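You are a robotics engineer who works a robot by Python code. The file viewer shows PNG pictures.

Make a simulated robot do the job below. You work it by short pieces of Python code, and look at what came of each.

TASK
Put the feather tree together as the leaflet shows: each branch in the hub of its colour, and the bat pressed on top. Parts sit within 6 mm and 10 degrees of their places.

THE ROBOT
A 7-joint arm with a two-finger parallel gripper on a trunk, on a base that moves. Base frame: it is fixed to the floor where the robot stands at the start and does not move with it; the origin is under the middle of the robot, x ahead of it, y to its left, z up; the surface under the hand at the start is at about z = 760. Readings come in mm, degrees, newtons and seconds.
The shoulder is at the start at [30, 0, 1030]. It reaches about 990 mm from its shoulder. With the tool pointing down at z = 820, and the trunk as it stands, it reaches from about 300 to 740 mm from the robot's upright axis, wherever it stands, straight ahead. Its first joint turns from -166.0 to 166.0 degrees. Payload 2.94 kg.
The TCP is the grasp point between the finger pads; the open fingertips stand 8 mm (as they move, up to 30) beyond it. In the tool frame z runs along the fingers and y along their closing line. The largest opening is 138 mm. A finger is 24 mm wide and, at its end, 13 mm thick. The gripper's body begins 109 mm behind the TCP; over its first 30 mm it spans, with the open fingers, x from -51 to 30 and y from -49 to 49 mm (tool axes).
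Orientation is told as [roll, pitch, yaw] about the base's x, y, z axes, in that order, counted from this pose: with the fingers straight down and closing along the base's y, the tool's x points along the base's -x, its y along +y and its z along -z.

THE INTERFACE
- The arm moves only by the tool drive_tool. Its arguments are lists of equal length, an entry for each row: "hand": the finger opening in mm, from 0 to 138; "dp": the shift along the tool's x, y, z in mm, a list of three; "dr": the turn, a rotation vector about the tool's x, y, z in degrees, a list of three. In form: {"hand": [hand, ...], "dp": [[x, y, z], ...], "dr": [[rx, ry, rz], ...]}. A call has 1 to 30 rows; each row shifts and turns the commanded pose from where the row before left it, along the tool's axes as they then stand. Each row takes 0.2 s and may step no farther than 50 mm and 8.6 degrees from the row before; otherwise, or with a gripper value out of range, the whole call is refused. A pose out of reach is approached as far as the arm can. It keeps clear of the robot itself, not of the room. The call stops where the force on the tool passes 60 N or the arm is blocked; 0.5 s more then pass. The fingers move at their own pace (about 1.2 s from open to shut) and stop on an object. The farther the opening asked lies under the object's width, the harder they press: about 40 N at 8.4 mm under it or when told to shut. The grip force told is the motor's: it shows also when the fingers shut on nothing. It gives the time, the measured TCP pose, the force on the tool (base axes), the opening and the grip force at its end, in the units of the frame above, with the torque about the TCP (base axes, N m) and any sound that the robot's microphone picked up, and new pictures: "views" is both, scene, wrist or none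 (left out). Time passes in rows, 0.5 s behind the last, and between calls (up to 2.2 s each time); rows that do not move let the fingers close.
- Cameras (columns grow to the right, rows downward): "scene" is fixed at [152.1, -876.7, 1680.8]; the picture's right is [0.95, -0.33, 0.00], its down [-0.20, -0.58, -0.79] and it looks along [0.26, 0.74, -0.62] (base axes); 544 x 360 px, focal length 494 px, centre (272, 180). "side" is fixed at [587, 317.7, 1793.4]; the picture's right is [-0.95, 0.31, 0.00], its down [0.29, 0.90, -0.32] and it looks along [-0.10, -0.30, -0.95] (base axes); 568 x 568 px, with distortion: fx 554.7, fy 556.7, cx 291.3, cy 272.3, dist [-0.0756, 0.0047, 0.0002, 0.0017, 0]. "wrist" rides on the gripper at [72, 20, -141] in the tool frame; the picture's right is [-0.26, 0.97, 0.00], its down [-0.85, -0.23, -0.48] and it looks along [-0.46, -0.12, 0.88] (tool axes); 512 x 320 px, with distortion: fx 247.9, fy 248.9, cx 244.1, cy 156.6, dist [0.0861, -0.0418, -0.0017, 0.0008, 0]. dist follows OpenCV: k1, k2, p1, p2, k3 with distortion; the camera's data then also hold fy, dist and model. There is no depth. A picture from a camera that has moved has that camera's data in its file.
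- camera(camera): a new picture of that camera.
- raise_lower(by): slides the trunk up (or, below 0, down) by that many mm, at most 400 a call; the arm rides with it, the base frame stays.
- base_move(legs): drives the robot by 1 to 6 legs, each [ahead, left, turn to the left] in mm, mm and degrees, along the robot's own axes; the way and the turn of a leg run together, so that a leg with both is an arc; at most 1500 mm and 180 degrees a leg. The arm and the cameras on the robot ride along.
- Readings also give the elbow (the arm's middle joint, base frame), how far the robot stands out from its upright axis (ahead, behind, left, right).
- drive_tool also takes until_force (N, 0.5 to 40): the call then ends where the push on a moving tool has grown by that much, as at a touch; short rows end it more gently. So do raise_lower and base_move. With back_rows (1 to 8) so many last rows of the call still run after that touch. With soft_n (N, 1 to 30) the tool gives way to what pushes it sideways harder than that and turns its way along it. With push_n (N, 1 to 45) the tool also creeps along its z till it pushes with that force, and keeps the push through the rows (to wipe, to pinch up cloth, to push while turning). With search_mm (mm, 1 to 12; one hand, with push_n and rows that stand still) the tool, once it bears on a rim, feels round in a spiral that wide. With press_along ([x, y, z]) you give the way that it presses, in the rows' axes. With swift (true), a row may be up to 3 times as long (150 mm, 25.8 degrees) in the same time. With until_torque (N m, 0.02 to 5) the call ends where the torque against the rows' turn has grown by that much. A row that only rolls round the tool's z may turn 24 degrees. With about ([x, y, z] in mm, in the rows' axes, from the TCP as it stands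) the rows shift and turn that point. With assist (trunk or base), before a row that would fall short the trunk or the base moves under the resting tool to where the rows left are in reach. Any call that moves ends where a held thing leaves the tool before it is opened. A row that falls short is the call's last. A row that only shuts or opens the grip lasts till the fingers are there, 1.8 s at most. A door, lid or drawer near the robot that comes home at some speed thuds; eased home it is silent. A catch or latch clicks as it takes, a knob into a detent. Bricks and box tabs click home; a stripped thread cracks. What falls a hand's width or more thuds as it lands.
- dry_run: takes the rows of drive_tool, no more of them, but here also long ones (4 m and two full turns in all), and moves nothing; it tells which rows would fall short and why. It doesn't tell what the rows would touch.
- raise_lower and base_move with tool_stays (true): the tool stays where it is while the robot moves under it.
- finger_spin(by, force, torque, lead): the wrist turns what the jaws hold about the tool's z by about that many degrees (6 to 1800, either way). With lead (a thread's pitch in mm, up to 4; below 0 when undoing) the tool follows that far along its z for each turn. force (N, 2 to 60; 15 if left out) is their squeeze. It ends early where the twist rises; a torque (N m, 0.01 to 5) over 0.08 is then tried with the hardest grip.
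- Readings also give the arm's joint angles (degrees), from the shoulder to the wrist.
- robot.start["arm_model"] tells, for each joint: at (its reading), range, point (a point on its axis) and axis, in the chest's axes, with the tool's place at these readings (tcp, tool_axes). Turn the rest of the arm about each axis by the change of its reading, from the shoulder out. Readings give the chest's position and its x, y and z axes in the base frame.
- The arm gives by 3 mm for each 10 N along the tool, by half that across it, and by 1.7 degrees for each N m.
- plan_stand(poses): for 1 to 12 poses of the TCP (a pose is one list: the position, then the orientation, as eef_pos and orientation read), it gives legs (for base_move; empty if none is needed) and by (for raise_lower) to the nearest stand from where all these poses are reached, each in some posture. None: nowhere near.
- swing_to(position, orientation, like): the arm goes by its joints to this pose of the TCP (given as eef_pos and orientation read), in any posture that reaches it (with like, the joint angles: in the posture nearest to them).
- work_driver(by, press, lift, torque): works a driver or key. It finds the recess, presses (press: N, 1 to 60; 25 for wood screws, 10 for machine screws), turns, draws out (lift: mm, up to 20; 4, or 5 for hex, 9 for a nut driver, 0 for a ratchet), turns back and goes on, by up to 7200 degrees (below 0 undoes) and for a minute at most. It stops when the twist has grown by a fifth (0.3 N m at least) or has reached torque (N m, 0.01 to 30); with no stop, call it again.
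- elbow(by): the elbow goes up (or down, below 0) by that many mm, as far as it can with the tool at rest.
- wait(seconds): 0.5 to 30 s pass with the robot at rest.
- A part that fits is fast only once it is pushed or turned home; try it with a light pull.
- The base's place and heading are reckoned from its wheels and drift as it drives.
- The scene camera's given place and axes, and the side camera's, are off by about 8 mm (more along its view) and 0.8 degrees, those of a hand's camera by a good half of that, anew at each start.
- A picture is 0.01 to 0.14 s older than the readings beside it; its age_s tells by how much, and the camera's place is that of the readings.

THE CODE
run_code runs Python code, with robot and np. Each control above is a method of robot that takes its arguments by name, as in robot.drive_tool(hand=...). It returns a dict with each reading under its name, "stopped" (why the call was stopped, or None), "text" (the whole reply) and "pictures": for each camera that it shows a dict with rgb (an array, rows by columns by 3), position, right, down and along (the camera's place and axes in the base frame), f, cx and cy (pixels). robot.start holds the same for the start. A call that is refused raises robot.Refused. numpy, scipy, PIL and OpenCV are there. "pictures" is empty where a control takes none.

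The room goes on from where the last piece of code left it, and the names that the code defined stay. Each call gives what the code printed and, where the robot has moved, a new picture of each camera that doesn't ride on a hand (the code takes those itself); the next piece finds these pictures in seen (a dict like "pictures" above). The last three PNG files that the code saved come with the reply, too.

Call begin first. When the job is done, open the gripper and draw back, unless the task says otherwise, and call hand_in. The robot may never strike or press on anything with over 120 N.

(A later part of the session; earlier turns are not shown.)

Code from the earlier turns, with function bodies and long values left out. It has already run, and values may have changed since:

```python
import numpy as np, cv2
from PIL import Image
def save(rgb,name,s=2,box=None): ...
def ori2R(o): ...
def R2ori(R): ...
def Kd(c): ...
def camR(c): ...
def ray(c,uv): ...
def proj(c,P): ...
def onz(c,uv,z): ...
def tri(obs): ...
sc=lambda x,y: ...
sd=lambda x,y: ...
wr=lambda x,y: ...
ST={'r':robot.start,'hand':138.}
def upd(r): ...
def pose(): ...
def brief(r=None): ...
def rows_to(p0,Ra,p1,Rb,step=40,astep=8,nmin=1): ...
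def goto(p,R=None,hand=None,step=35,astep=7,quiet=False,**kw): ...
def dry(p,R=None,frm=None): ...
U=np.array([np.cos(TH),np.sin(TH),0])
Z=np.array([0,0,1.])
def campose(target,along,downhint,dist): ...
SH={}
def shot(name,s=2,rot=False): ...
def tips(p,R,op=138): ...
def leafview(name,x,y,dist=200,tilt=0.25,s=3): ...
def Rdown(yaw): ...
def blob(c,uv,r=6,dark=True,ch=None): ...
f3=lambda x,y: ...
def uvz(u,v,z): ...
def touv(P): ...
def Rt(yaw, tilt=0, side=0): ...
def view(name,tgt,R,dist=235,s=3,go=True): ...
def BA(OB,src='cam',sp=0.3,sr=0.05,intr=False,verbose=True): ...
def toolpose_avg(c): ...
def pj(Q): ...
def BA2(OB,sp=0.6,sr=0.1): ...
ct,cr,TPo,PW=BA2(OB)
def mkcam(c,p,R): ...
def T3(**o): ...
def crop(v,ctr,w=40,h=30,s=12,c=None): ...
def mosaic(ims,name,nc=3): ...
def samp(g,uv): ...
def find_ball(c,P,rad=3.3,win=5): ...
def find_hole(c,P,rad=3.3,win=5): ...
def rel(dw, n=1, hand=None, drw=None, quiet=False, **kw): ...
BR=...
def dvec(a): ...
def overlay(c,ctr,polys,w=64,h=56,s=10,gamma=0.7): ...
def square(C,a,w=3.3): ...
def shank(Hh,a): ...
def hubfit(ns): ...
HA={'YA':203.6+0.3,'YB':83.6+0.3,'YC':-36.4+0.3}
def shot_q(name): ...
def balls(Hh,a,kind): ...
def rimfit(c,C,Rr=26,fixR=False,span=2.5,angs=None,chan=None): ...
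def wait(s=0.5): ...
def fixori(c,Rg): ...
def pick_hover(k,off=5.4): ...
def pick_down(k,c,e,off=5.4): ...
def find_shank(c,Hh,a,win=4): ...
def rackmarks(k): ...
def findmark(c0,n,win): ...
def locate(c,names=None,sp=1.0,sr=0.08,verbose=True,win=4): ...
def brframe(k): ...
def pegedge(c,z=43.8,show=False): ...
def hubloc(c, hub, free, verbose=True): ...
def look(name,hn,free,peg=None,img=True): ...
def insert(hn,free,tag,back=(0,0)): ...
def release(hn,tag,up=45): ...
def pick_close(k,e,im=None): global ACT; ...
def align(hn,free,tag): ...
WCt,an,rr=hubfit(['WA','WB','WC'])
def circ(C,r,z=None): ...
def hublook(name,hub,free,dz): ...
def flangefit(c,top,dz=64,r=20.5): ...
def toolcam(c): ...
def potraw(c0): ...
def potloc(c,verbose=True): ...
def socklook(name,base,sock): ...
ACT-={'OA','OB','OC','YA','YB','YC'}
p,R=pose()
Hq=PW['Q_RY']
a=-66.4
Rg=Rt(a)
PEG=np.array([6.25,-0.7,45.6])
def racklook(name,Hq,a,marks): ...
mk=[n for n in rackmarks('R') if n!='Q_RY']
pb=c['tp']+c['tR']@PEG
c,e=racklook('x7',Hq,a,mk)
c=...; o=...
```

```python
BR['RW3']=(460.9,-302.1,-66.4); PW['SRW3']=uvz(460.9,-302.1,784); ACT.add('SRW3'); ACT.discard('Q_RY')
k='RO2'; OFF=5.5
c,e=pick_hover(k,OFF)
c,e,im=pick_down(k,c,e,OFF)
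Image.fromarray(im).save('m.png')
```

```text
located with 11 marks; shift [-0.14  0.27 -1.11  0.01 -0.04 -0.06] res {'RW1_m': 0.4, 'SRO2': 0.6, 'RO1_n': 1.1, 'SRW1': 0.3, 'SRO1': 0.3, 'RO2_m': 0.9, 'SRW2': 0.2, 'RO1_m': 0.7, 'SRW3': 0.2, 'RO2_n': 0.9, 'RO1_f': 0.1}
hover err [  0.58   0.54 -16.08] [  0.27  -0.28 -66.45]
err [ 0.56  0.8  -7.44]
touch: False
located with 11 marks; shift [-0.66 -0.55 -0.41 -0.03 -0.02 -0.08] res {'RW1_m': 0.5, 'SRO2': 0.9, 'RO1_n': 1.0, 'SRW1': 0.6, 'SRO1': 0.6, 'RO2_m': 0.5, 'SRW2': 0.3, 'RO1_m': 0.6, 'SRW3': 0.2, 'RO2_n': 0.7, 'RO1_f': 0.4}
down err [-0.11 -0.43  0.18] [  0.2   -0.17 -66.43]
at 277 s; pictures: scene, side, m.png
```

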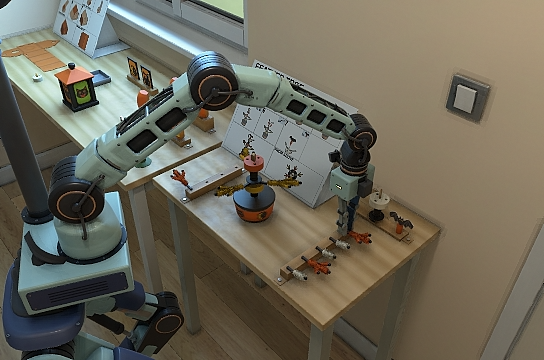

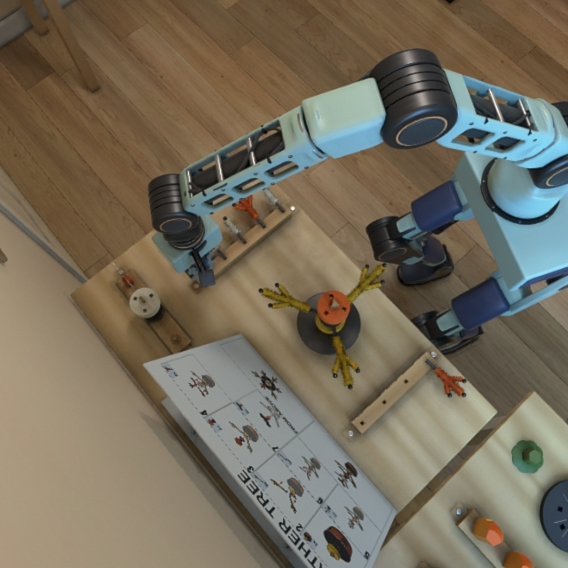

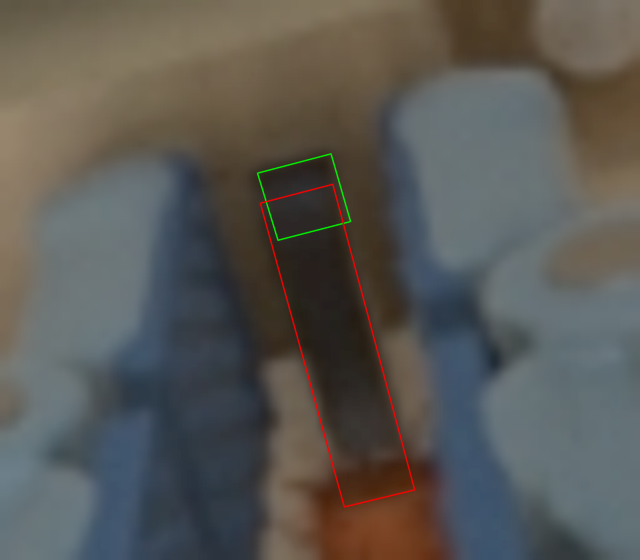

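```python
def pick_close(k,e,im=None):
    global ACT
    Hh,a=brframe(k)
    rel([e[0]*.8,e[1]*.8,0],1,quiet=True,hand=9)
    rel([0,0,0],3,hand=0,quiet=True); wait(1); brief()
    if ST['r']['opening']>4.2:
        wait(1); brief()
        assert ST['r']['opening']<4.2,'fingers not on the shank'
    ACT-={n for n in ACT if n.startswith(k+'_') or n=='S'+k}
    g=locate(shot_q(k+'_g'),names=rackmarks(k),verbose=False)
    rel([0,0,18],6,until_force=12,quiet=True); rel([0,0,26],2); wait()
    c=locate(shot_q(k+'_u'),names=rackmarks(k),verbose=False)
    o=find_hole(c,Hh); Hq=onz(c,o[0],784); print('hole seen at',touv(Hq),o[1],'shank was',touv(Hh))
    PW['Q_'+k]=Hq; ACT.add('Q_'+k)
    ht=g['tR'].T@(Hq-g['tp']); print('hole in tool at grip',ht,'edge',pegedge(c))
    ims=[cv2.resize(SH[n]['rgb'][112:142,232:262],None,fx=14,fy=14,interpolation=cv2.INTER_CUBIC) for n in ['k5','x',k+'_u']]
    mosaic(ims,'m.png')
    return ht,pegedge(c)
ht,pe=pick_close(k,e)
```

```text
t 284.2 pos [635.2, -57.6, 812.9] ori [0.2, 0.1, -66.4] F [-1.0, 1.6, 0.7] T [0.07, 0.02, -0.05] open 4.4 3.8 q [3.8, 48.8, -2.7, 73.1, 2.5, 58.0, 59.5] stop None 
t 285.2 pos [635.3, -57.6, 812.9] ori [0.2, 0.1, -66.4] F [-2.1, 2.8, 0.5] T [0.05, 0.01, 0.0] open 4.4 3.8 q [3.8, 48.8, -2.7, 73.1, 2.5, 58.0, 59.5] stop None 
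Traceback (most recent call last):
  File "code56", line 20, in <module>
    ht,pe=pick_close(k,e)
          ~~~~~~~~~~^^^^^
  File "code56", line 9, in pick_close
    assert ST['r']['opening']<4.2,'fingers not on the shank'
           ^^^^^^^^^^^^^^^^^^^^^^
AssertionError: fingers not on the shank
at 285 s; pictures: scene, side
```

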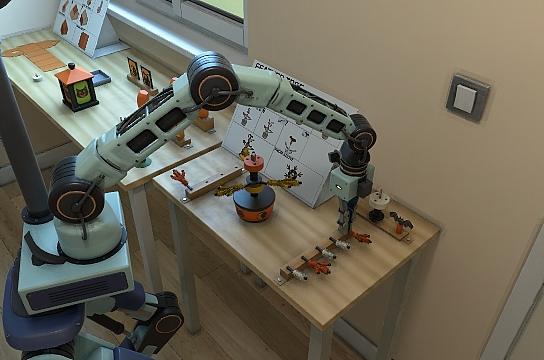

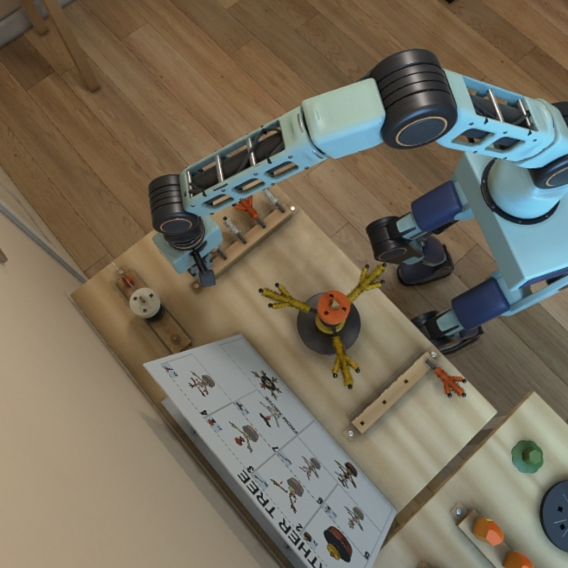

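```python
print(ST['r']['text'])
rel([0,0,0.8],2,hand=12)
rel([0,0,-0.8],1,hand=12,quiet=True)
r=rel([0,0,0],6,hand=0); wait(1); brief()
c=shot('x9',2)
```

```text
time: 285.2
eef_pos: [635.3, -57.6, 812.9]
orientation: [0.2, 0.1, -66.4]
contact_force: [-2.1, 2.8, 0.5]
mean force: [-1.12, 2.94, -0.17]
wrist_torque: [0.05, 0.01, 0.0]
opening: 4.4
gripper_force: 3.8
joint angles: [3.8, 48.8, -2.7, 73.1, 2.5, 58.0, 59.5]
elbow: [323.2, -21.2, 1236.4]
trunk travel left (down, up): [-250.0, 204.0]
robot x, y, heading: [-3.7, -2.1, 0.4]
stands out: [692.0, 283.0, 283.0, 283.0]
chest position: [-0.9, 0.1, 1028.7]
chest axes: [[1.0, 0.0, 0.0001], [0.0, 1.0, -0.0002], [-0.0001, 0.0002, 1.0]]
t 286.2 pos [637.0, -58.1, 814.2] ori [0.2, 0.1, -66.4] F [0.2, 0.4, -0.2] T [0.05, -0.01, 0.03] open 11.9 0.1 q [3.9, 48.9, -2.7, 72.8, 2.5, 58.2, 59.4] stop None 
t 288.3 pos [636.3, -56.6, 813.4] ori [0.2, 0.2, -66.3] F [-1.5, 2.4, 0.1] T [0.07, 0.05, -0.02] open 2.8 36.0 q [3.9, 49.0, -2.6, 72.8, 2.6, 58.3, 59.3] stop None 
t 289.3 pos [636.3, -56.6, 813.4] ori [0.2, 0.2, -66.3] F [-2.8, 2.1, -0.6] T [0.04, 0.04, 0.01] open 2.8 36.2 q [3.9, 49.0, -2.6, 72.8, 2.6, 58.3, 59.3] stop None
at 289 s; pictures: scene, side, x9.png
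```

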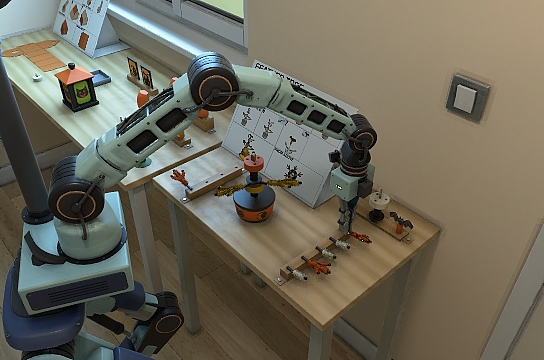

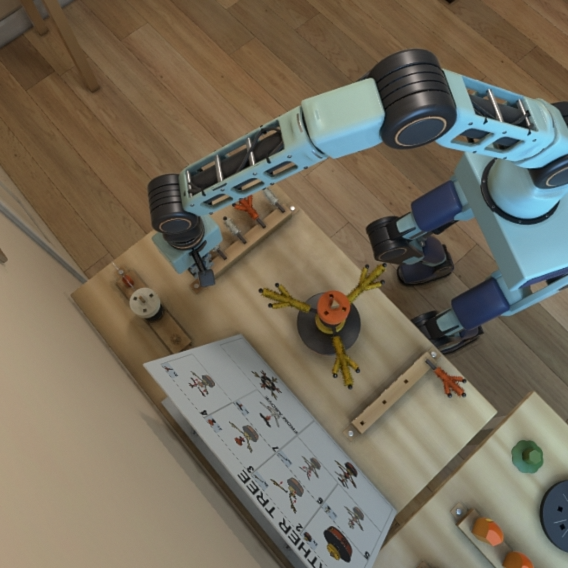

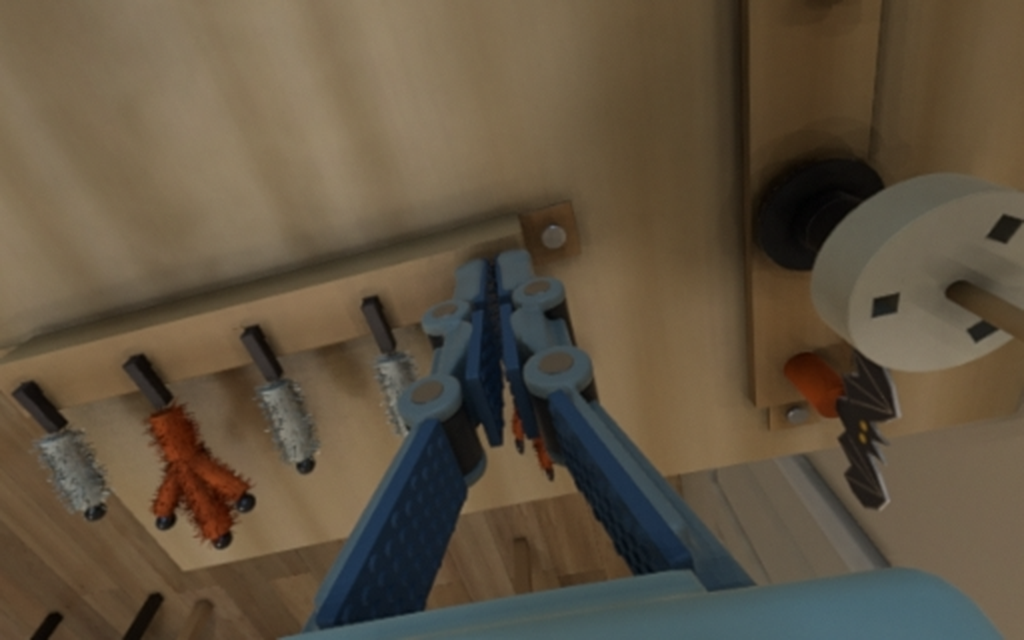

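```python
def pick_lift(k):
    global ACT
    Hh,a=brframe(k)
    ACT-={n for n in ACT if n.startswith(k+'_') or n=='S'+k}
    g=locate(shot_q(k+'_g'),names=rackmarks(k),verbose=False)
    rel([0,0,18],6,until_force=12,quiet=True); rel([0,0,26],2); wait()
    c=locate(shot_q(k+'_u'),names=rackmarks(k),verbose=False)
    o=find_hole(c,Hh); Hq=onz(c,o[0],784); print('hole seen at',touv(Hq),o[1],'shank was',touv(Hh))
    PW['Q_'+k]=Hq; ACT.add('Q_'+k)
    ht=g['tR'].T@(Hq-g['tp']); print('hole in tool at grip',ht,'edge',pegedge(c))
    ims=[cv2.resize(SH[n]['rgb'][112:142,232:262],None,fx=10,fy=10,interpolation=cv2.INTER_CUBIC) for n in ['k5','x',k+'_u']]
    mosaic(ims,'m.png')
    return ht,pegedge(c)
def pick_close(k,e):
    rel([e[0]*.8,e[1]*.8,0],1,quiet=True,hand=10)
    rel([0,0,0],8,hand=0,quiet=True); wait(0.5); brief()
    assert ST['r']['opening']<3.8 and ST['r']['gripper_force']>18,'grip not firm'
    return pick_lift(k)
ht,pe=pick_lift(k)
```

```text
t 291.9 pos [637.5, -57.9, 856.7] ori [0.3, 0.0, -66.3] F [-0.2, 1.0, 0.5] T [-0.01, -0.01, 0.01] open 2.8 36.5 q [3.8, 45.9, -2.9, 71.0, 2.5, 63.1, 59.4] stop None 
hole seen at [ 560.53 -302.96  784.  ] 0.6 shank was [ 560.64 -302.73  784.  ]
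hole in tool at grip [ 3.89 -0.29 29.44] edge (np.float64(7.07), np.float64(-0.6), 48)
at 292 s; pictures: scene, side, m.png
```

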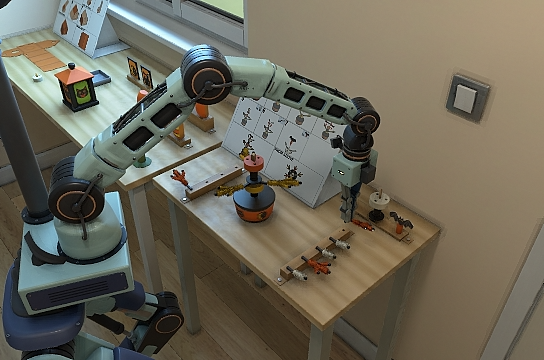

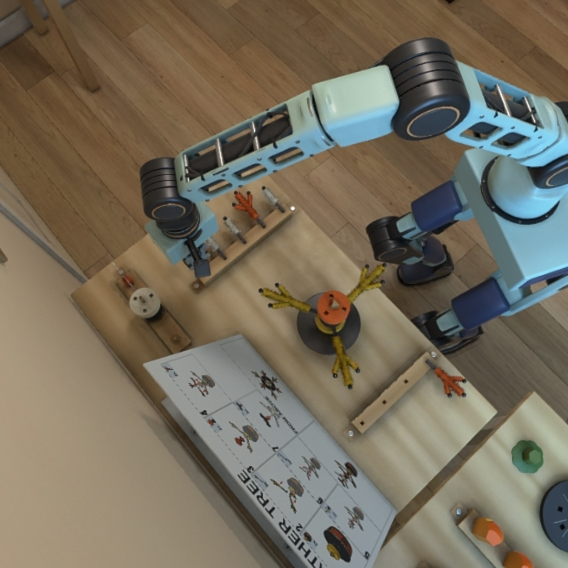

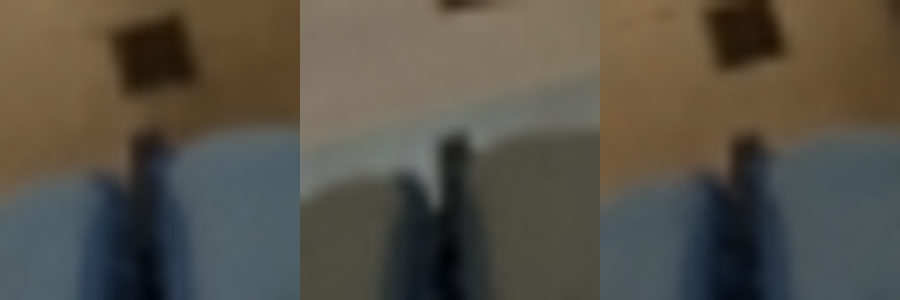

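```python
PEG=np.array([4.5,-0.1,43.8])
def carry(hn,zs):
    p,R=pose(); goto([p[0],p[1],zs],quiet=True)
    Rg=Rt(HA[hn]); t=PW[hn]-Rg@PEG
    goto([t[0],t[1],zs],Rg)
    goto(t+Z*17,Rg,step=14,quiet=True,until_force=4)
hn='OA'
carry(hn,1045)
c,e=align(hn,['OB','OC'],'oa')
```

```text
t 297.3 pos [465.0, 126.3, 1041.6] ori [0.0, 0.1, 23.7] F [0.1, -0.7, -0.9] T [0.05, 0.02, -0.06] open 2.8 36.9 q [-3.2, 12.2, 15.4, 93.9, -3.4, 74.4, -4.5] stop None 
rim [0.15 0.05] 37 51 holes {'OB': array([0.29, 0.18]), 'OC': array([0.59, 0.38])}
oa_1 hole - peg (base) [ -0.34  -0.8  -17.7 ] tool [ 0.6  -0.59 17.7 ] ori [ 0.02  0.16 24.76]
rim [ 0.6  -0.18] 33 39 holes {'OB': array([0.83, 0.03]), 'OC': array([ 1.05, -0.04])}
oa_2 hole - peg (base) [-0.18 -0.03 -9.4 ] tool [0.21 0.09 9.39] ori [-0.32 -0.2  24.18]
rim [ 0.14 -0.57] 28 35 holes {'OB': array([ 0.42, -0.37]), 'OC': array([ 0.58, -0.32])}
oa_3 hole - peg (base) [-0.77  0.03 -4.22] tool [0.71 0.37 4.22] ori [-0.33 -0.17 24.16]
rim [-0.24 -0.81] 25 34 holes {'OB': array([ 0.01, -0.61]), 'OC': array([ 0.15, -0.47])}
oa_4 hole - peg (base) [-0.48  0.98 -2.37] tool [0.04 1.11 2.36] ori [-0.34 -0.17 24.14]
at 304 s; pictures: scene, side, m.png
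```

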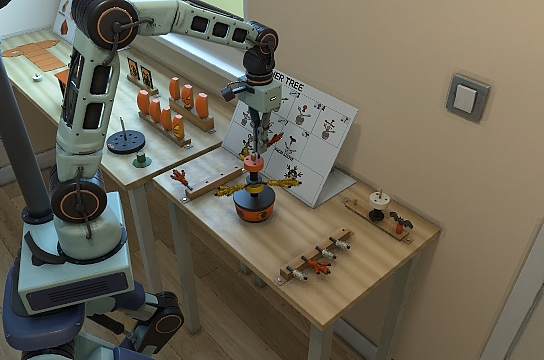

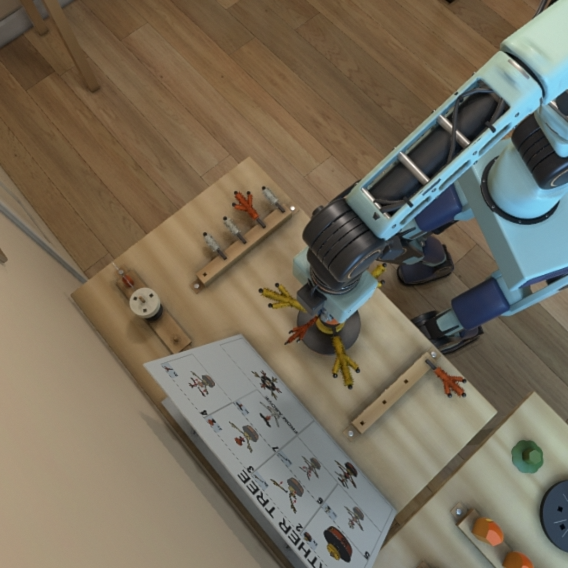

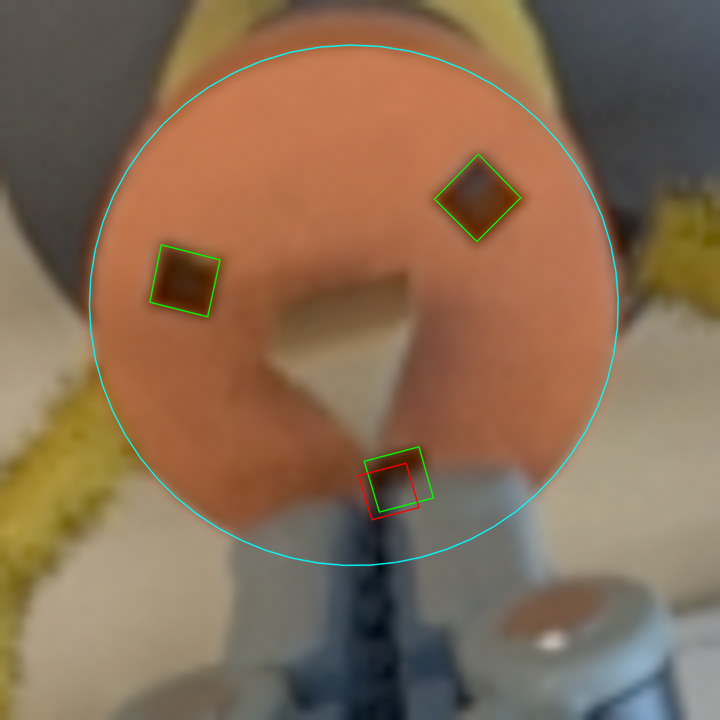

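```python
def refine(hn,free,tag,c,e,tol=0.45):
    for i in range(5):
        if np.hypot(e[0],e[1])<tol: break
        rel([e[0]*.7,e[1]*.7,float(np.clip(e[2]+2.2,-1,1))],1,quiet=True); wait()
        c,e=look(tag+'_r',hn,free)
    return c,e
c,e=refine(hn,['OB','OC'],'oa',c,e)
if np.hypot(e[0],e[1])<0.7:
    c,e=insert(hn,['OB','OC'],'oa',back=(e[0]*.4,e[1]*.4))
    if e[2]>13: release(hn,'oa',up=70)
```

```text
rim [-0.85  0.64] 27 33 holes {'OB': array([-0.63,  0.84]), 'OC': array([-0.54,  0.9 ])}
oa_r hole - peg (base) [ 0.2  -0.31 -2.43] tool [-0.05 -0.35  2.44] ori [-0.25 -0.21 24.2 ]
t 309.4 pos [462.3, 126.8, 962.8] ori [-0.3, -0.2, 24.1] F [0.0, 1.0, 0.1] T [0.01, -0.03, 0.0] open 2.8 36.8 q [-3.8, 15.3, 15.0, 103.2, -4.8, 61.8, -3.6] stop stopped in row 20: the force on the tool changed by as much as was asked; the commanded pose now lies on the row's line, as far along as the tool got 
rim [-0.31 -0.2 ] 27 36 holes {'OB': array([-0.04, -0.09]), 'OC': array([0.12, 0.15])}
oa_in hole - peg (base) [ 0.45 -0.71 15.59] tool [ -0.17  -0.9  -15.59] ori [-0.25 -0.18 24.23]
rim [1.4  0.39] 40 49 holes {}
ball offsets px [([0.3, -0.9], np.float64(0.56)), ([1.4, 2.7], np.float64(0.47)), ([0.8, -0.6], np.float64(0.59))]
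at 312 s; pictures: scene, side, m.png, rel.png
```

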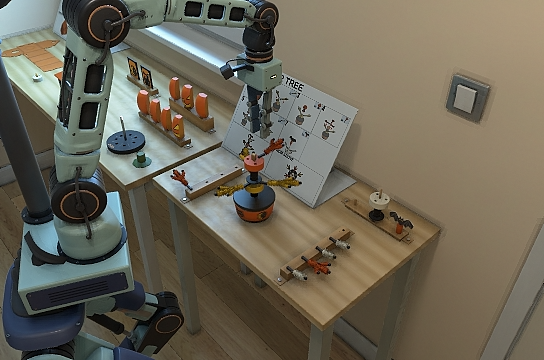

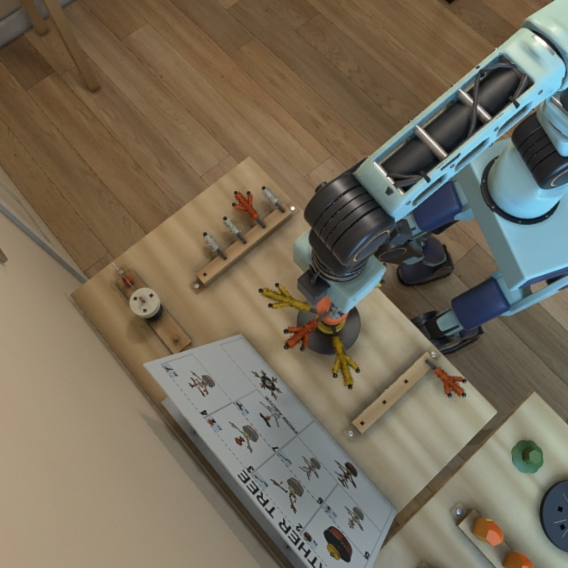

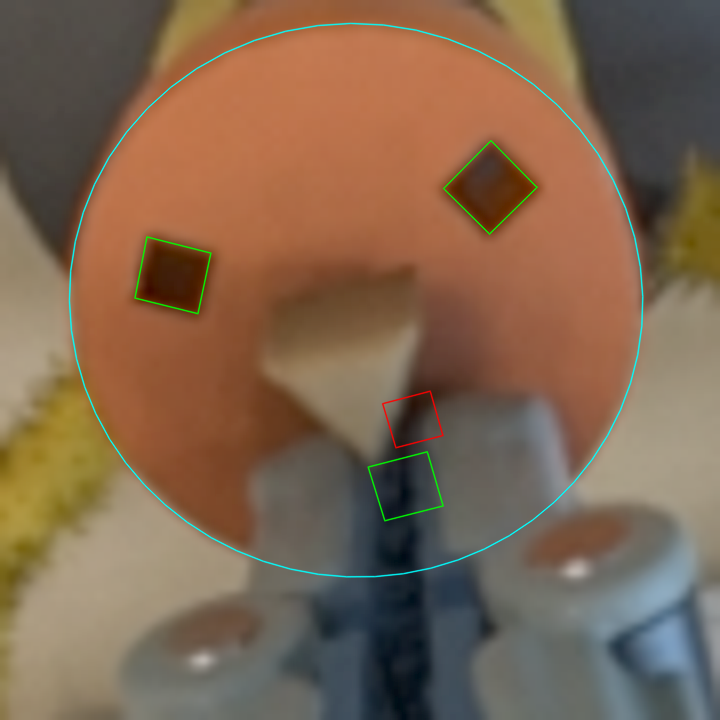

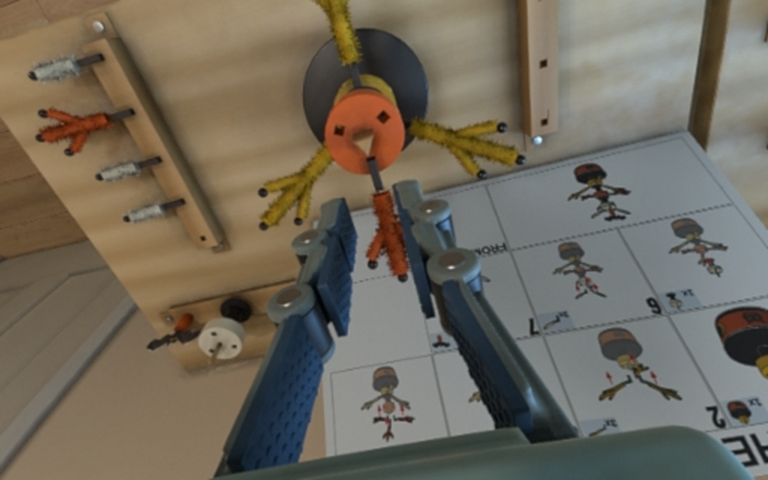

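```python
p,R=pose(); goto([p[0],p[1],1050],quiet=True,hand=14)
goto(uvz(361.5,105,1040),Rt(113.6))
k='LO'; OFF=5.5
c,e=pick_hover(k,OFF)
c,e,im=pick_down(k,c,e,OFF)
Image.fromarray(im).save('d.png')
if np.abs(e).max()<1.5: ht,pe=pick_close(k,e)
```

```text
t 317.4 pos [288.3, 242.4, 1039.0] ori [0.2, -0.2, 113.7] F [-0.5, 0.2, 0.1] T [-0.01, 0.01, -0.01] open 14.0 0.2 q [55.9, 14.5, 109.3, 112.3, -14.0, 73.1, -55.4] stop None 
located with 6 marks; shift [ 0.68  0.78 -0.17  0.   -0.   -0.01] res {'Q_LY2': 0.1, 'SLO': 0.1, 'LO_f': 0.1, 'Q_LY1': 0.0, 'LO_m': 0.2, 'Q_LW': 0.3}
hover err [  0.27   0.42 -15.42] [ -0.25   0.03 113.59]
err [-0.22  0.24 -8.  ]
touch: True
located with 5 marks; shift [-0.04  1.14 -0.88 -0.01  0.01  0.01] res {'Q_LY2': 0.0, 'LO_f': 0.3, 'Q_LY1': 0.1, 'LO_m': 0.5, 'Q_LW': 0.4}
down err [ 0.16 -0.27  0.65] [ -0.23   0.05 113.6 ]
t 328.6 pos [290.0, 239.0, 814.3] ori [0.1, 0.1, 113.4] F [1.7, -2.9, 0.9] T [-0.07, -0.05, -0.02] open 2.8 36.4 q [5.8, 27.1, 55.3, 130.8, -36.5, 39.1, -37.2] stop None 
t 330.9 pos [288.3, 238.9, 858.1] ori [-0.2, -0.1, 113.3] F [-0.6, 0.4, -1.0] T [0.01, -0.05, 0.02] open 2.8 37.0 q [13.7, 21.1, 63.6, 129.4, -27.6, 44.1, -44.6] stop None 
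hole seen at [360.87  99.49 784.  ] 0.6 shank was [361.34  98.71 784.  ]
hole in tool at grip [ 3.1  -0.35 29.71] edge (np.float64(6.53), np.float64(0.0), 64)
at 331 s; pictures: scene, side, d.png, m.png
```

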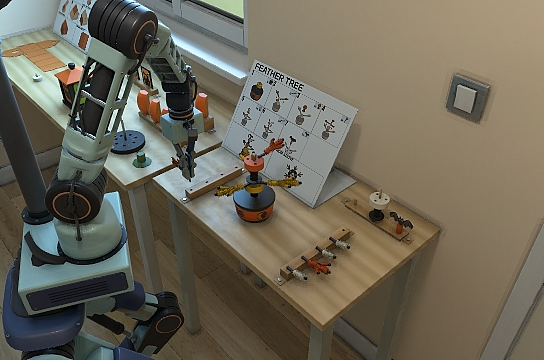

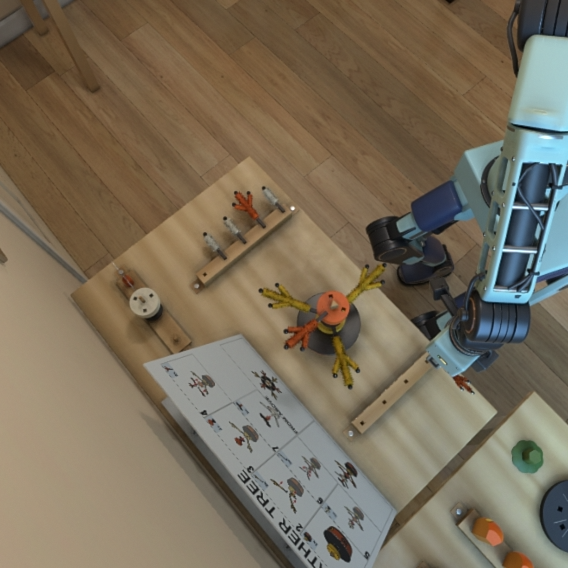

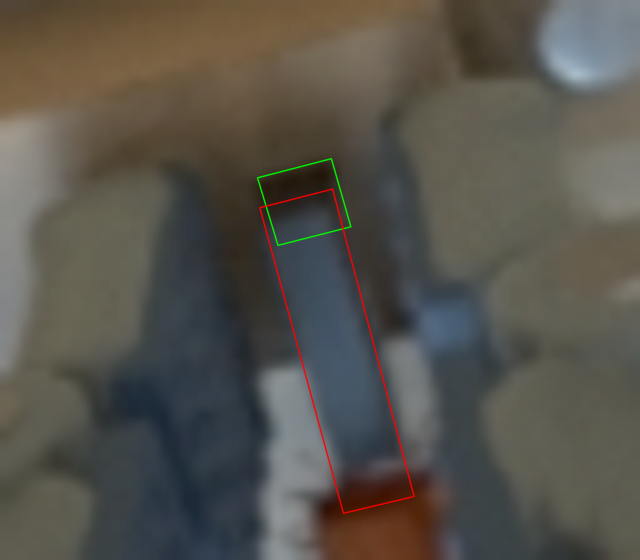

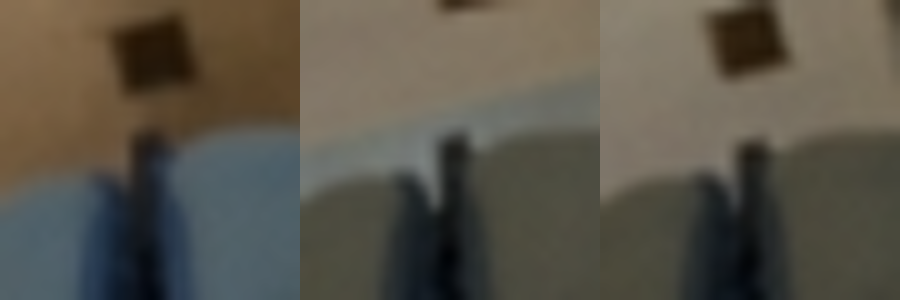

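```python
PEG=np.array([3.9,0.2,43.9])
hn='OB'
carry(hn,1040)
c,e=align(hn,['OC'],'ob')
c,e=refine(hn,['OC'],'ob',c,e)
Image.open('m.png').save('d.png')
if np.hypot(e[0],e[1])<0.7:
    c,e=insert(hn,['OC'],'ob',back=(e[0]*.4,e[1]*.4))
    if e[2]>13: release(hn,'ob',up=70)
```

```text
t 334.8 pos [424.3, 128.4, 1039.2] ori [-0.1, 0.0, 144.3] F [0.0, -0.2, -0.2] T [-0.01, -0.04, 0.0] open 2.8 36.7 q [49.7, 29.6, 90.3, 101.5, -30.0, 80.1, -98.0] stop None 
rim [ 1.1  -0.67] 27 39 holes {'OC': array([ 1.03, -0.39])}
ob_1 hole - peg (base) [ -0.57  -0.1  -17.05] tool [-0.43  0.4  17.05] ori [  0.05   0.06 144.51]
rim [ 0.43 -0.37] 26 33 holes {'OC': array([ 0.37, -0.15])}
ob_2 hole - peg (base) [-0.8  -0.09 -9.81] tool [-0.62  0.54  9.81] ori [  0.03   0.1  144.52]
rim [ 0.22 -0.6 ] 24 31 holes {'OC': array([ 0.21, -0.37])}
ob_3 hole - peg (base) [-0.38  1.02 -5.49] tool [-0.91 -0.62  5.49] ori [  0.1    0.07 144.54]
rim [ 0.56 -0.1 ] 25 33 holes {'OC': array([0.44, 0.12])}
ob_4 hole - peg (base) [-0.39  0.98 -1.76] tool [-0.89 -0.57  1.76] ori [  0.06   0.09 144.5 ]
rim [ 1.09 -0.63] 26 32 holes {'OC': array([ 0.95, -0.37])}
ob_r hole - peg (base) [-0.65 -0.03 -1.42] tool [-0.51  0.4   1.42] ori [  0.09   0.12 144.53]
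rim [ 0.79 -0.11] 24 32 holes {'OC': array([0.62, 0.2 ])}
ob_r hole - peg (base) [ 0.29 -0.33 -2.44] tool [0.43 0.1  2.44] ori [  0.07   0.08 144.49]
t 348.0 pos [428.1, 131.2, 961.7] ori [0.0, 0.1, 144.5] F [-0.3, 0.8, -0.4] T [0.02, -0.03, 0.0] open 2.8 36.6 q [44.6, 33.0, 82.6, 109.4, -35.2, 69.9, -94.3] stop stopped in row 20: the force on the tool changed by as much as was asked; the commanded pose now lies on the row's line, as far along as the tool got 
rim [-0.43 -0.18] 27 41 holes {'OC': array([-0.9 ,  0.23])}
ob_in hole - peg (base) [-0.8  -0.68 15.98] tool [ -0.23   1.02 -15.98] ori [  0.04   0.09 144.5 ]
rim [-0.37 -0.95] 44 47 holes {}
ball offsets px [([0.0, -0.1], np.float64(0.55)), ([1.2, 2.8], np.float64(0.36)), ([0.4, -0.2], np.float64(0.57))]
at 351 s; pictures: scene, side, d.png, m.png, rel.png
```

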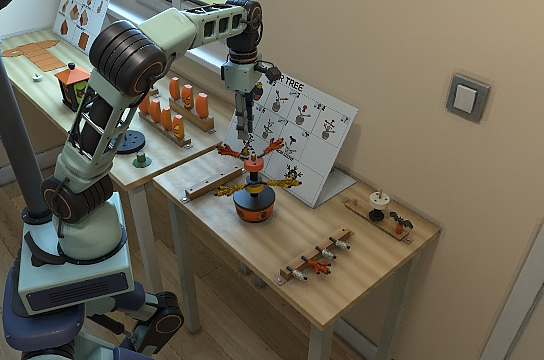

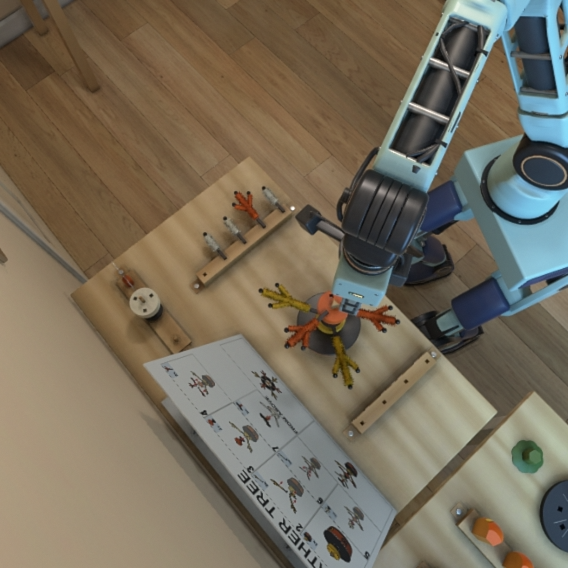

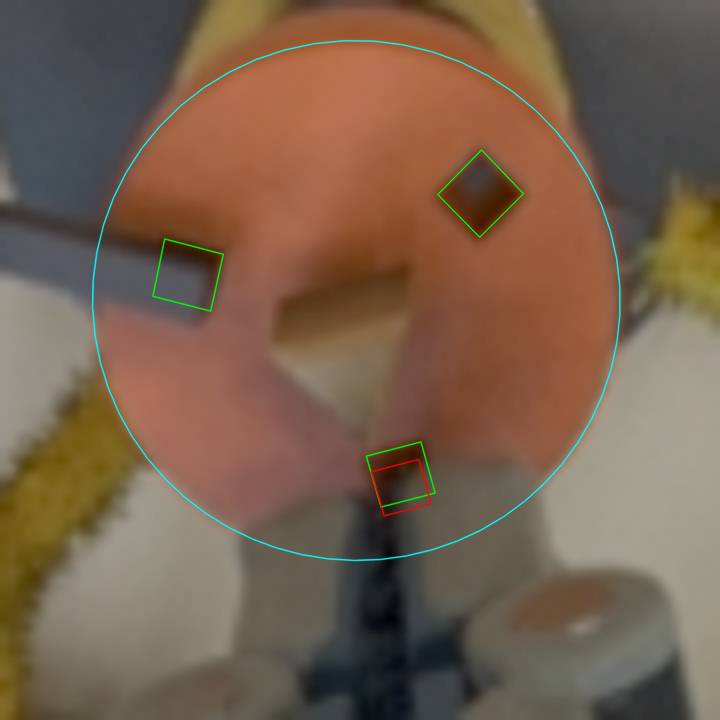

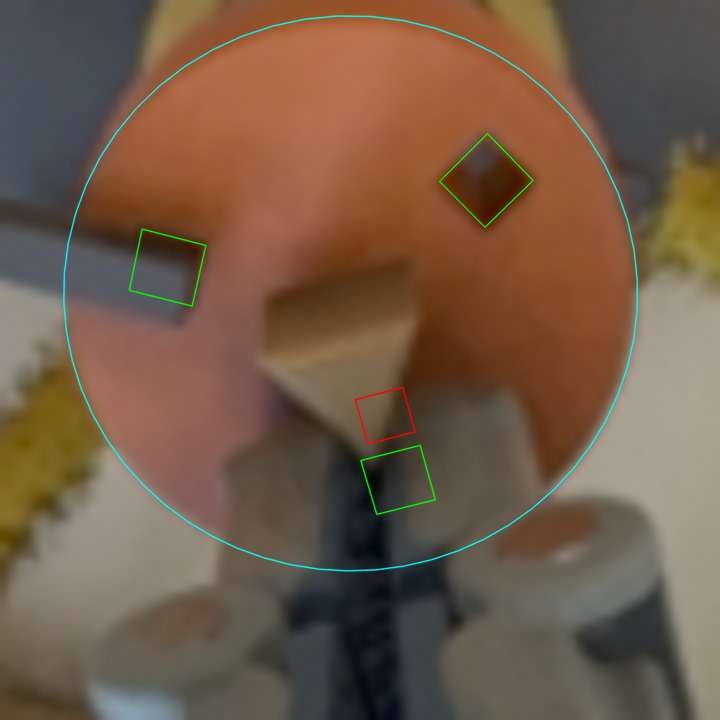

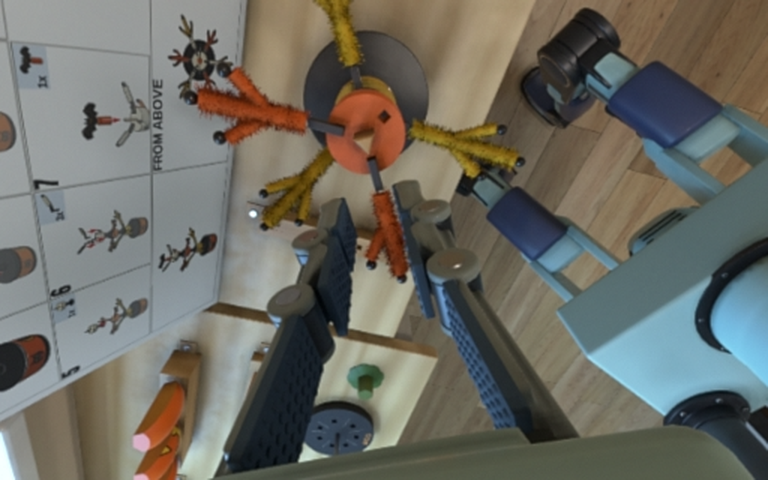

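```python
p,R=pose(); goto([p[0],p[1],1050],quiet=True,hand=14)
goto(uvz(440,-200,1050),Rt(40),quiet=True)
r=upd(robot.elbow(by=150)); print(r['elbow'])
goto(uvz(411,-308,1020),Rt(-66.4))
k='RO1'; OFF=5.7
c,e=pick_hover(k,OFF)
c,e,im=pick_down(k,c,e,OFF)
if np.abs(e).max()<1.5: ht,pe=pick_close(k,e)
```

```text
[140.3, -62.0, 1366.7]
t 359.4 pos [500.5, -118.3, 1017.4] ori [-0.1, 0.2, -66.6] F [0.0, -0.7, 0.2] T [-0.02, 0.0, -0.01] open 14.4 0.0 q [33.9, 19.0, 25.3, 89.8, -8.2, 73.2, 59.1] stop None 
located with 8 marks; shift [ 0.15  0.02 -0.65  0.    0.03 -0.03] res {'RW2_m': 0.3, 'RO1_n': 0.6, 'SRW1': 0.3, 'SRO1': 0.6, 'SRW2': 0.3, 'RO1_m': 0.5, 'SRW3': 0.2, 'Q_RO2': 0.7}
hover err [ -0.56   2.07 -15.6 ] [  0.04  -0.01 -66.42]
err [ 0.05 -0.03 -8.4 ]
touch: True
located with 7 marks; shift [-1.05  1.01 -1.47  0.02  0.04 -0.03] res {'RW2_m': 0.6, 'RO1_n': 0.4, 'SRW1': 0.2, 'SRW2': 0.3, 'RO1_m': 0.5, 'SRW3': 0.2, 'Q_RO2': 1.1}
down err [ 0.74 -0.59  0.36] [  0.07   0.02 -66.41]
t 369.7 pos [499.5, -115.9, 814.6] ori [0.0, 0.3, -66.3] F [-1.2, 4.0, -0.5] T [0.12, 0.02, -0.01] open 2.8 22.8 q [31.7, 33.7, 22.6, 104.6, -17.0, 45.3, 66.0] stop None 
t 372.2 pos [497.7, -118.0, 860.2] ori [0.0, 0.2, -66.6] F [-0.9, -1.0, 0.4] T [0.0, 0.01, 0.01] open 2.8 22.5 q [32.6, 29.2, 23.7, 103.1, -14.6, 50.8, 64.0] stop None 
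hole seen at [ 410.96 -302.61  784.  ] 0.6 shank was [ 411.03 -302.31  784.  ]
hole in tool at grip [ 3.6  -0.04 29.18] edge (np.float64(6.4), np.float64(-0.8), 51)
at 373 s; pictures: scene, side, m.png
```

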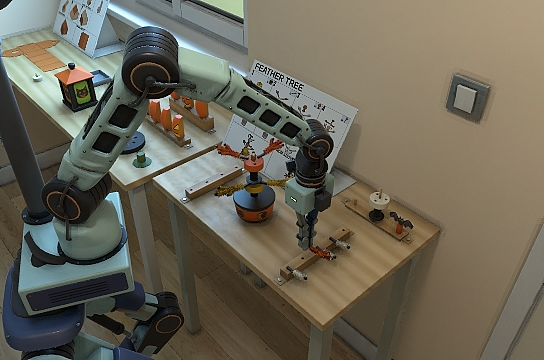

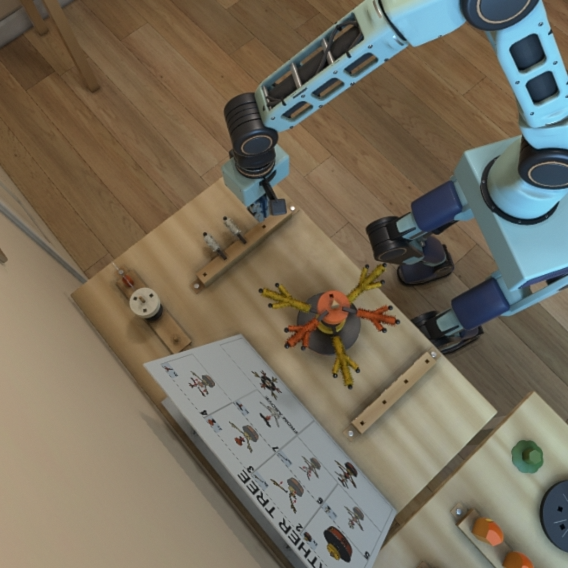

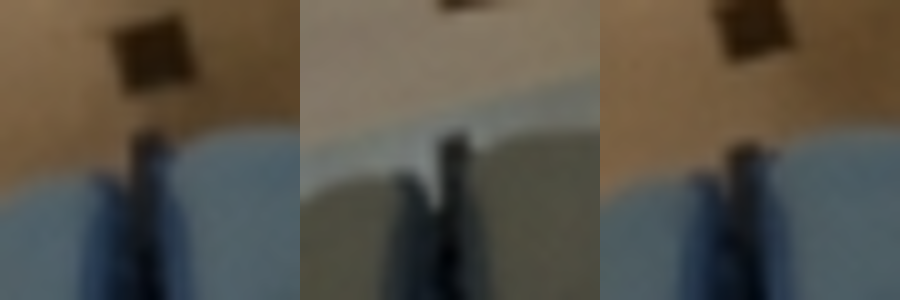

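```python
PEG=np.array([3.9,-0.4,43.6])
hn='OC'
carry(hn,1040)
c,e=align(hn,[],'oc')
c,e=refine(hn,[],'oc',c,e)
```

```text
t 376.2 pos [439.2, 95.9, 1039.1] ori [0.0, -0.7, -95.6] F [0.4, 0.6, -0.4] T [0.05, 0.01, -0.01] open 2.8 22.5 q [14.2, 8.0, 30.9, 100.3, -5.0, 73.1, 113.5] stop None 
rim [ 0.76 -1.06] 20 30 holes {}
oc_1 hole - peg (base) [ -0.14  -1.54 -16.01] tool [-1.65 -0.07 16.  ] ori [  0.3    0.35 -95.41]
rim [ 0.54 -0.6 ] 23 32 holes {}
oc_2 hole - peg (base) [ 0.17  0.58 -8.96] tool [0.58 0.17 8.96] ori [ -0.41   0.14 -95.86]
rim [-0.29 -0.4 ] 22 30 holes {}
oc_3 hole - peg (base) [-1.23  0.88 -4.85] tool [ 0.74 -1.27  4.86] ori [ -0.43   0.1  -95.84]
rim [ 0.79 -0.94] 21 30 holes {}
oc_4 hole - peg (base) [-0.61 -0.27 -2.56] tool [-0.34 -0.56  2.56] ori [ -0.43   0.14 -95.84]
rim [ 0.38 -0.15] 22 30 holes {}
oc_r hole - peg (base) [-0.27  0.6  -1.86] tool [ 0.57 -0.32  1.86] ori [ -0.4    0.13 -95.88]
rim [ 0.4  -0.58] 19 30 holes {}
oc_r hole - peg (base) [ 0.69  0.36 -1.55] tool [0.42 0.66 1.55] ori [ -0.4    0.13 -95.86]
rim [ 0.64 -1.3 ] 21 30 holes {}
oc_r hole - peg (base) [-0.65 -0.45 -1.84] tool [-0.52 -0.59  1.84] ori [ -0.45   0.08 -95.86]
rim [ 0.44 -0.6 ] 21 30 holes {}
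oc_r hole - peg (base) [-0.33  0.5  -2.9 ] tool [ 0.45 -0.36  2.9 ] ori [ -0.42   0.14 -95.86]
rim [ 1.   -1.11] 22 30 holes {}
oc_r hole - peg (base) [ 0.58  0.04 -3.14] tool [0.1  0.59 3.14] ori [ -0.39   0.1  -95.88]
at 387 s; pictures: scene, side, m.png
```

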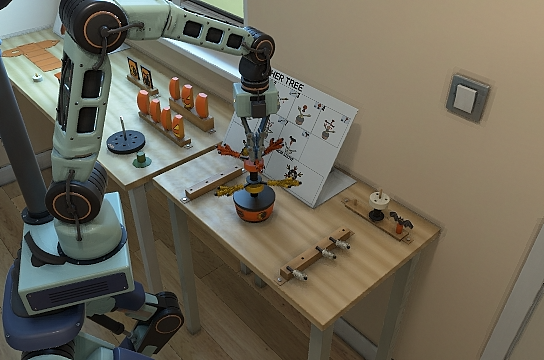

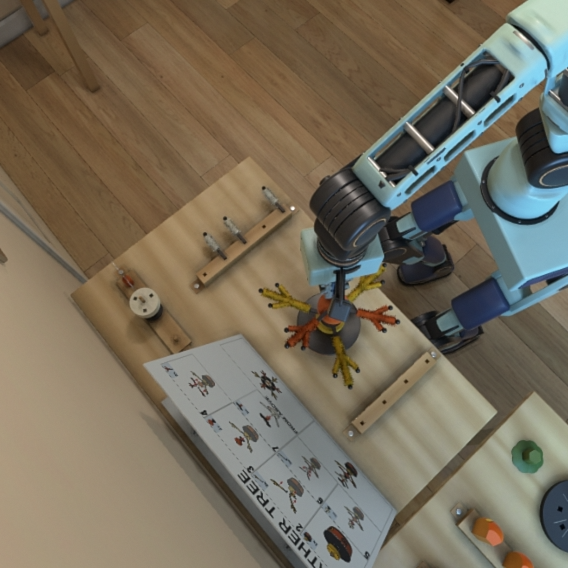

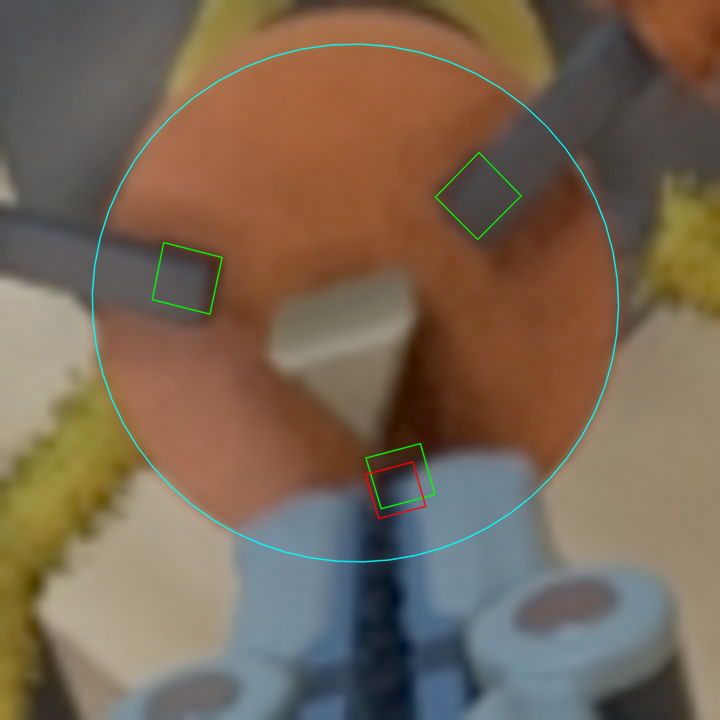

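```python
c,e=insert(hn,[],'oc',back=(e[0]*.4,e[1]*.4))
if e[2]>13: release(hn,'oc',up=75)
```

```text
t 392.2 pos [442.8, 96.2, 961.8] ori [-0.4, 0.1, -95.8] F [0.5, 0.4, 0.6] T [0.03, 0.0, 0.03] open 2.8 22.6 q [15.5, 12.9, 32.4, 107.9, -7.5, 61.7, 115.8] stop stopped in row 20: the force on the tool changed by as much as was asked; the commanded pose now lies on the row's line, as far along as the tool got 
rim [ 0.87 -1.02] 24 30 holes {}
oc_in hole - peg (base) [ 0.4   0.04 15.64] tool [  0.11   0.29 -15.64] ori [ -0.39   0.12 -95.89]
rim [ 0.39 -1.05] 35 47 holes {}
ball offsets px [([0.4, -0.3], np.float64(0.56)), ([3.0, 4.4], np.float64(0.34)), ([0.5, -0.6], np.float64(0.57))]
at 395 s; pictures: scene, side, m.png, rel.png
```

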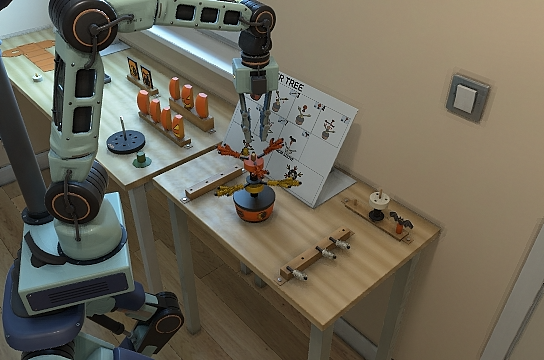

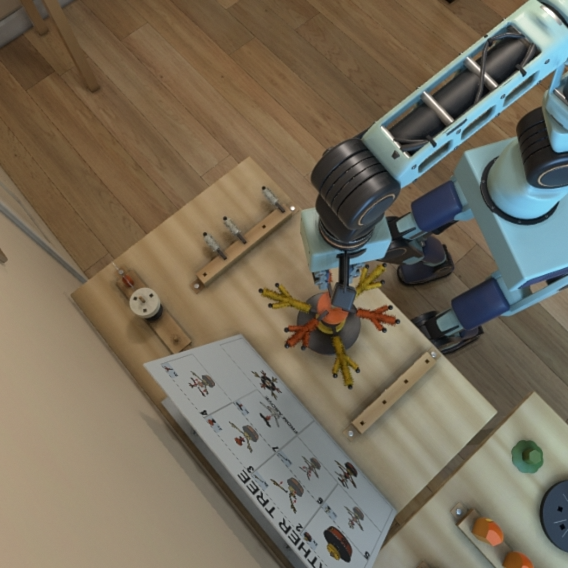

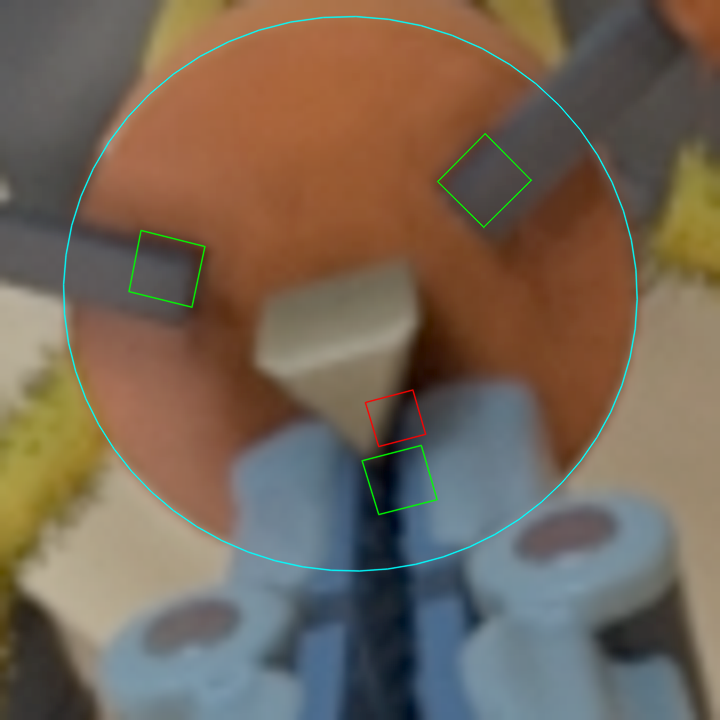

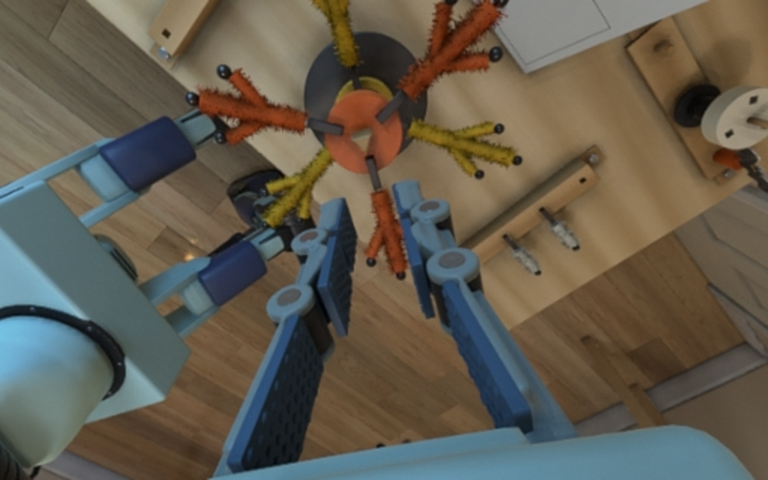

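```python
p,R=pose(); goto([p[0],p[1],1060],quiet=True,hand=100)
goto(uvz(470,-240,1040),Rt(23.6),quiet=True); wait()
c=locate(shot_q('reg0'),names=rackmarks('R')+['WA','WB','WC']); print(potraw(c))
dry(WCt+Z*12,Rt(113.6))
def ori_of(R): return R2ori(R).tolist()
poses=[list(WCt+Z*12)+ori_of(Rt(113.6)), list(uvz(680,-392,835))+ori_of(Rt(113.6)), list(uvz(680,-392,900))+ori_of(Rt(113.6))]
print(robot.plan_stand(poses=[[float(x) for x in q] for q in poses])['text'])
save(c['rgb'],'w.png',2)
```

```text
located with 9 marks; shift [-0.28 -0.27 -0.44 -0.01  0.02  0.03] res {'RW1_m': 0.2, 'RW2_m': 0.1, 'SRW2': 0.2, 'SRW3': 0.1, 'Q_RO2': 0.4, 'Q_RO1': 0.1, 'WA': 0.1, 'WB': 0.3, 'WC': 0.1}
(array([-0.19, -0.45,  0.  ]), 35, 53)
would fall short: row 5 (row 5: the arm is stretched; short by 20.0 mm and 6.0 degrees; no clear posture reaches the last pose from here; it does with the base 100.0 mm ahead and 0.0 to the left; it does with the tool turned by [6.0, -14.0, 0.0] degrees about the base axes; with assist the robot looks for a place from which the rows are in reach)
legs: [[150.0, -75.0, 0.0]]
by: 100.0
at 401 s; pictures: scene, side, w.png
```

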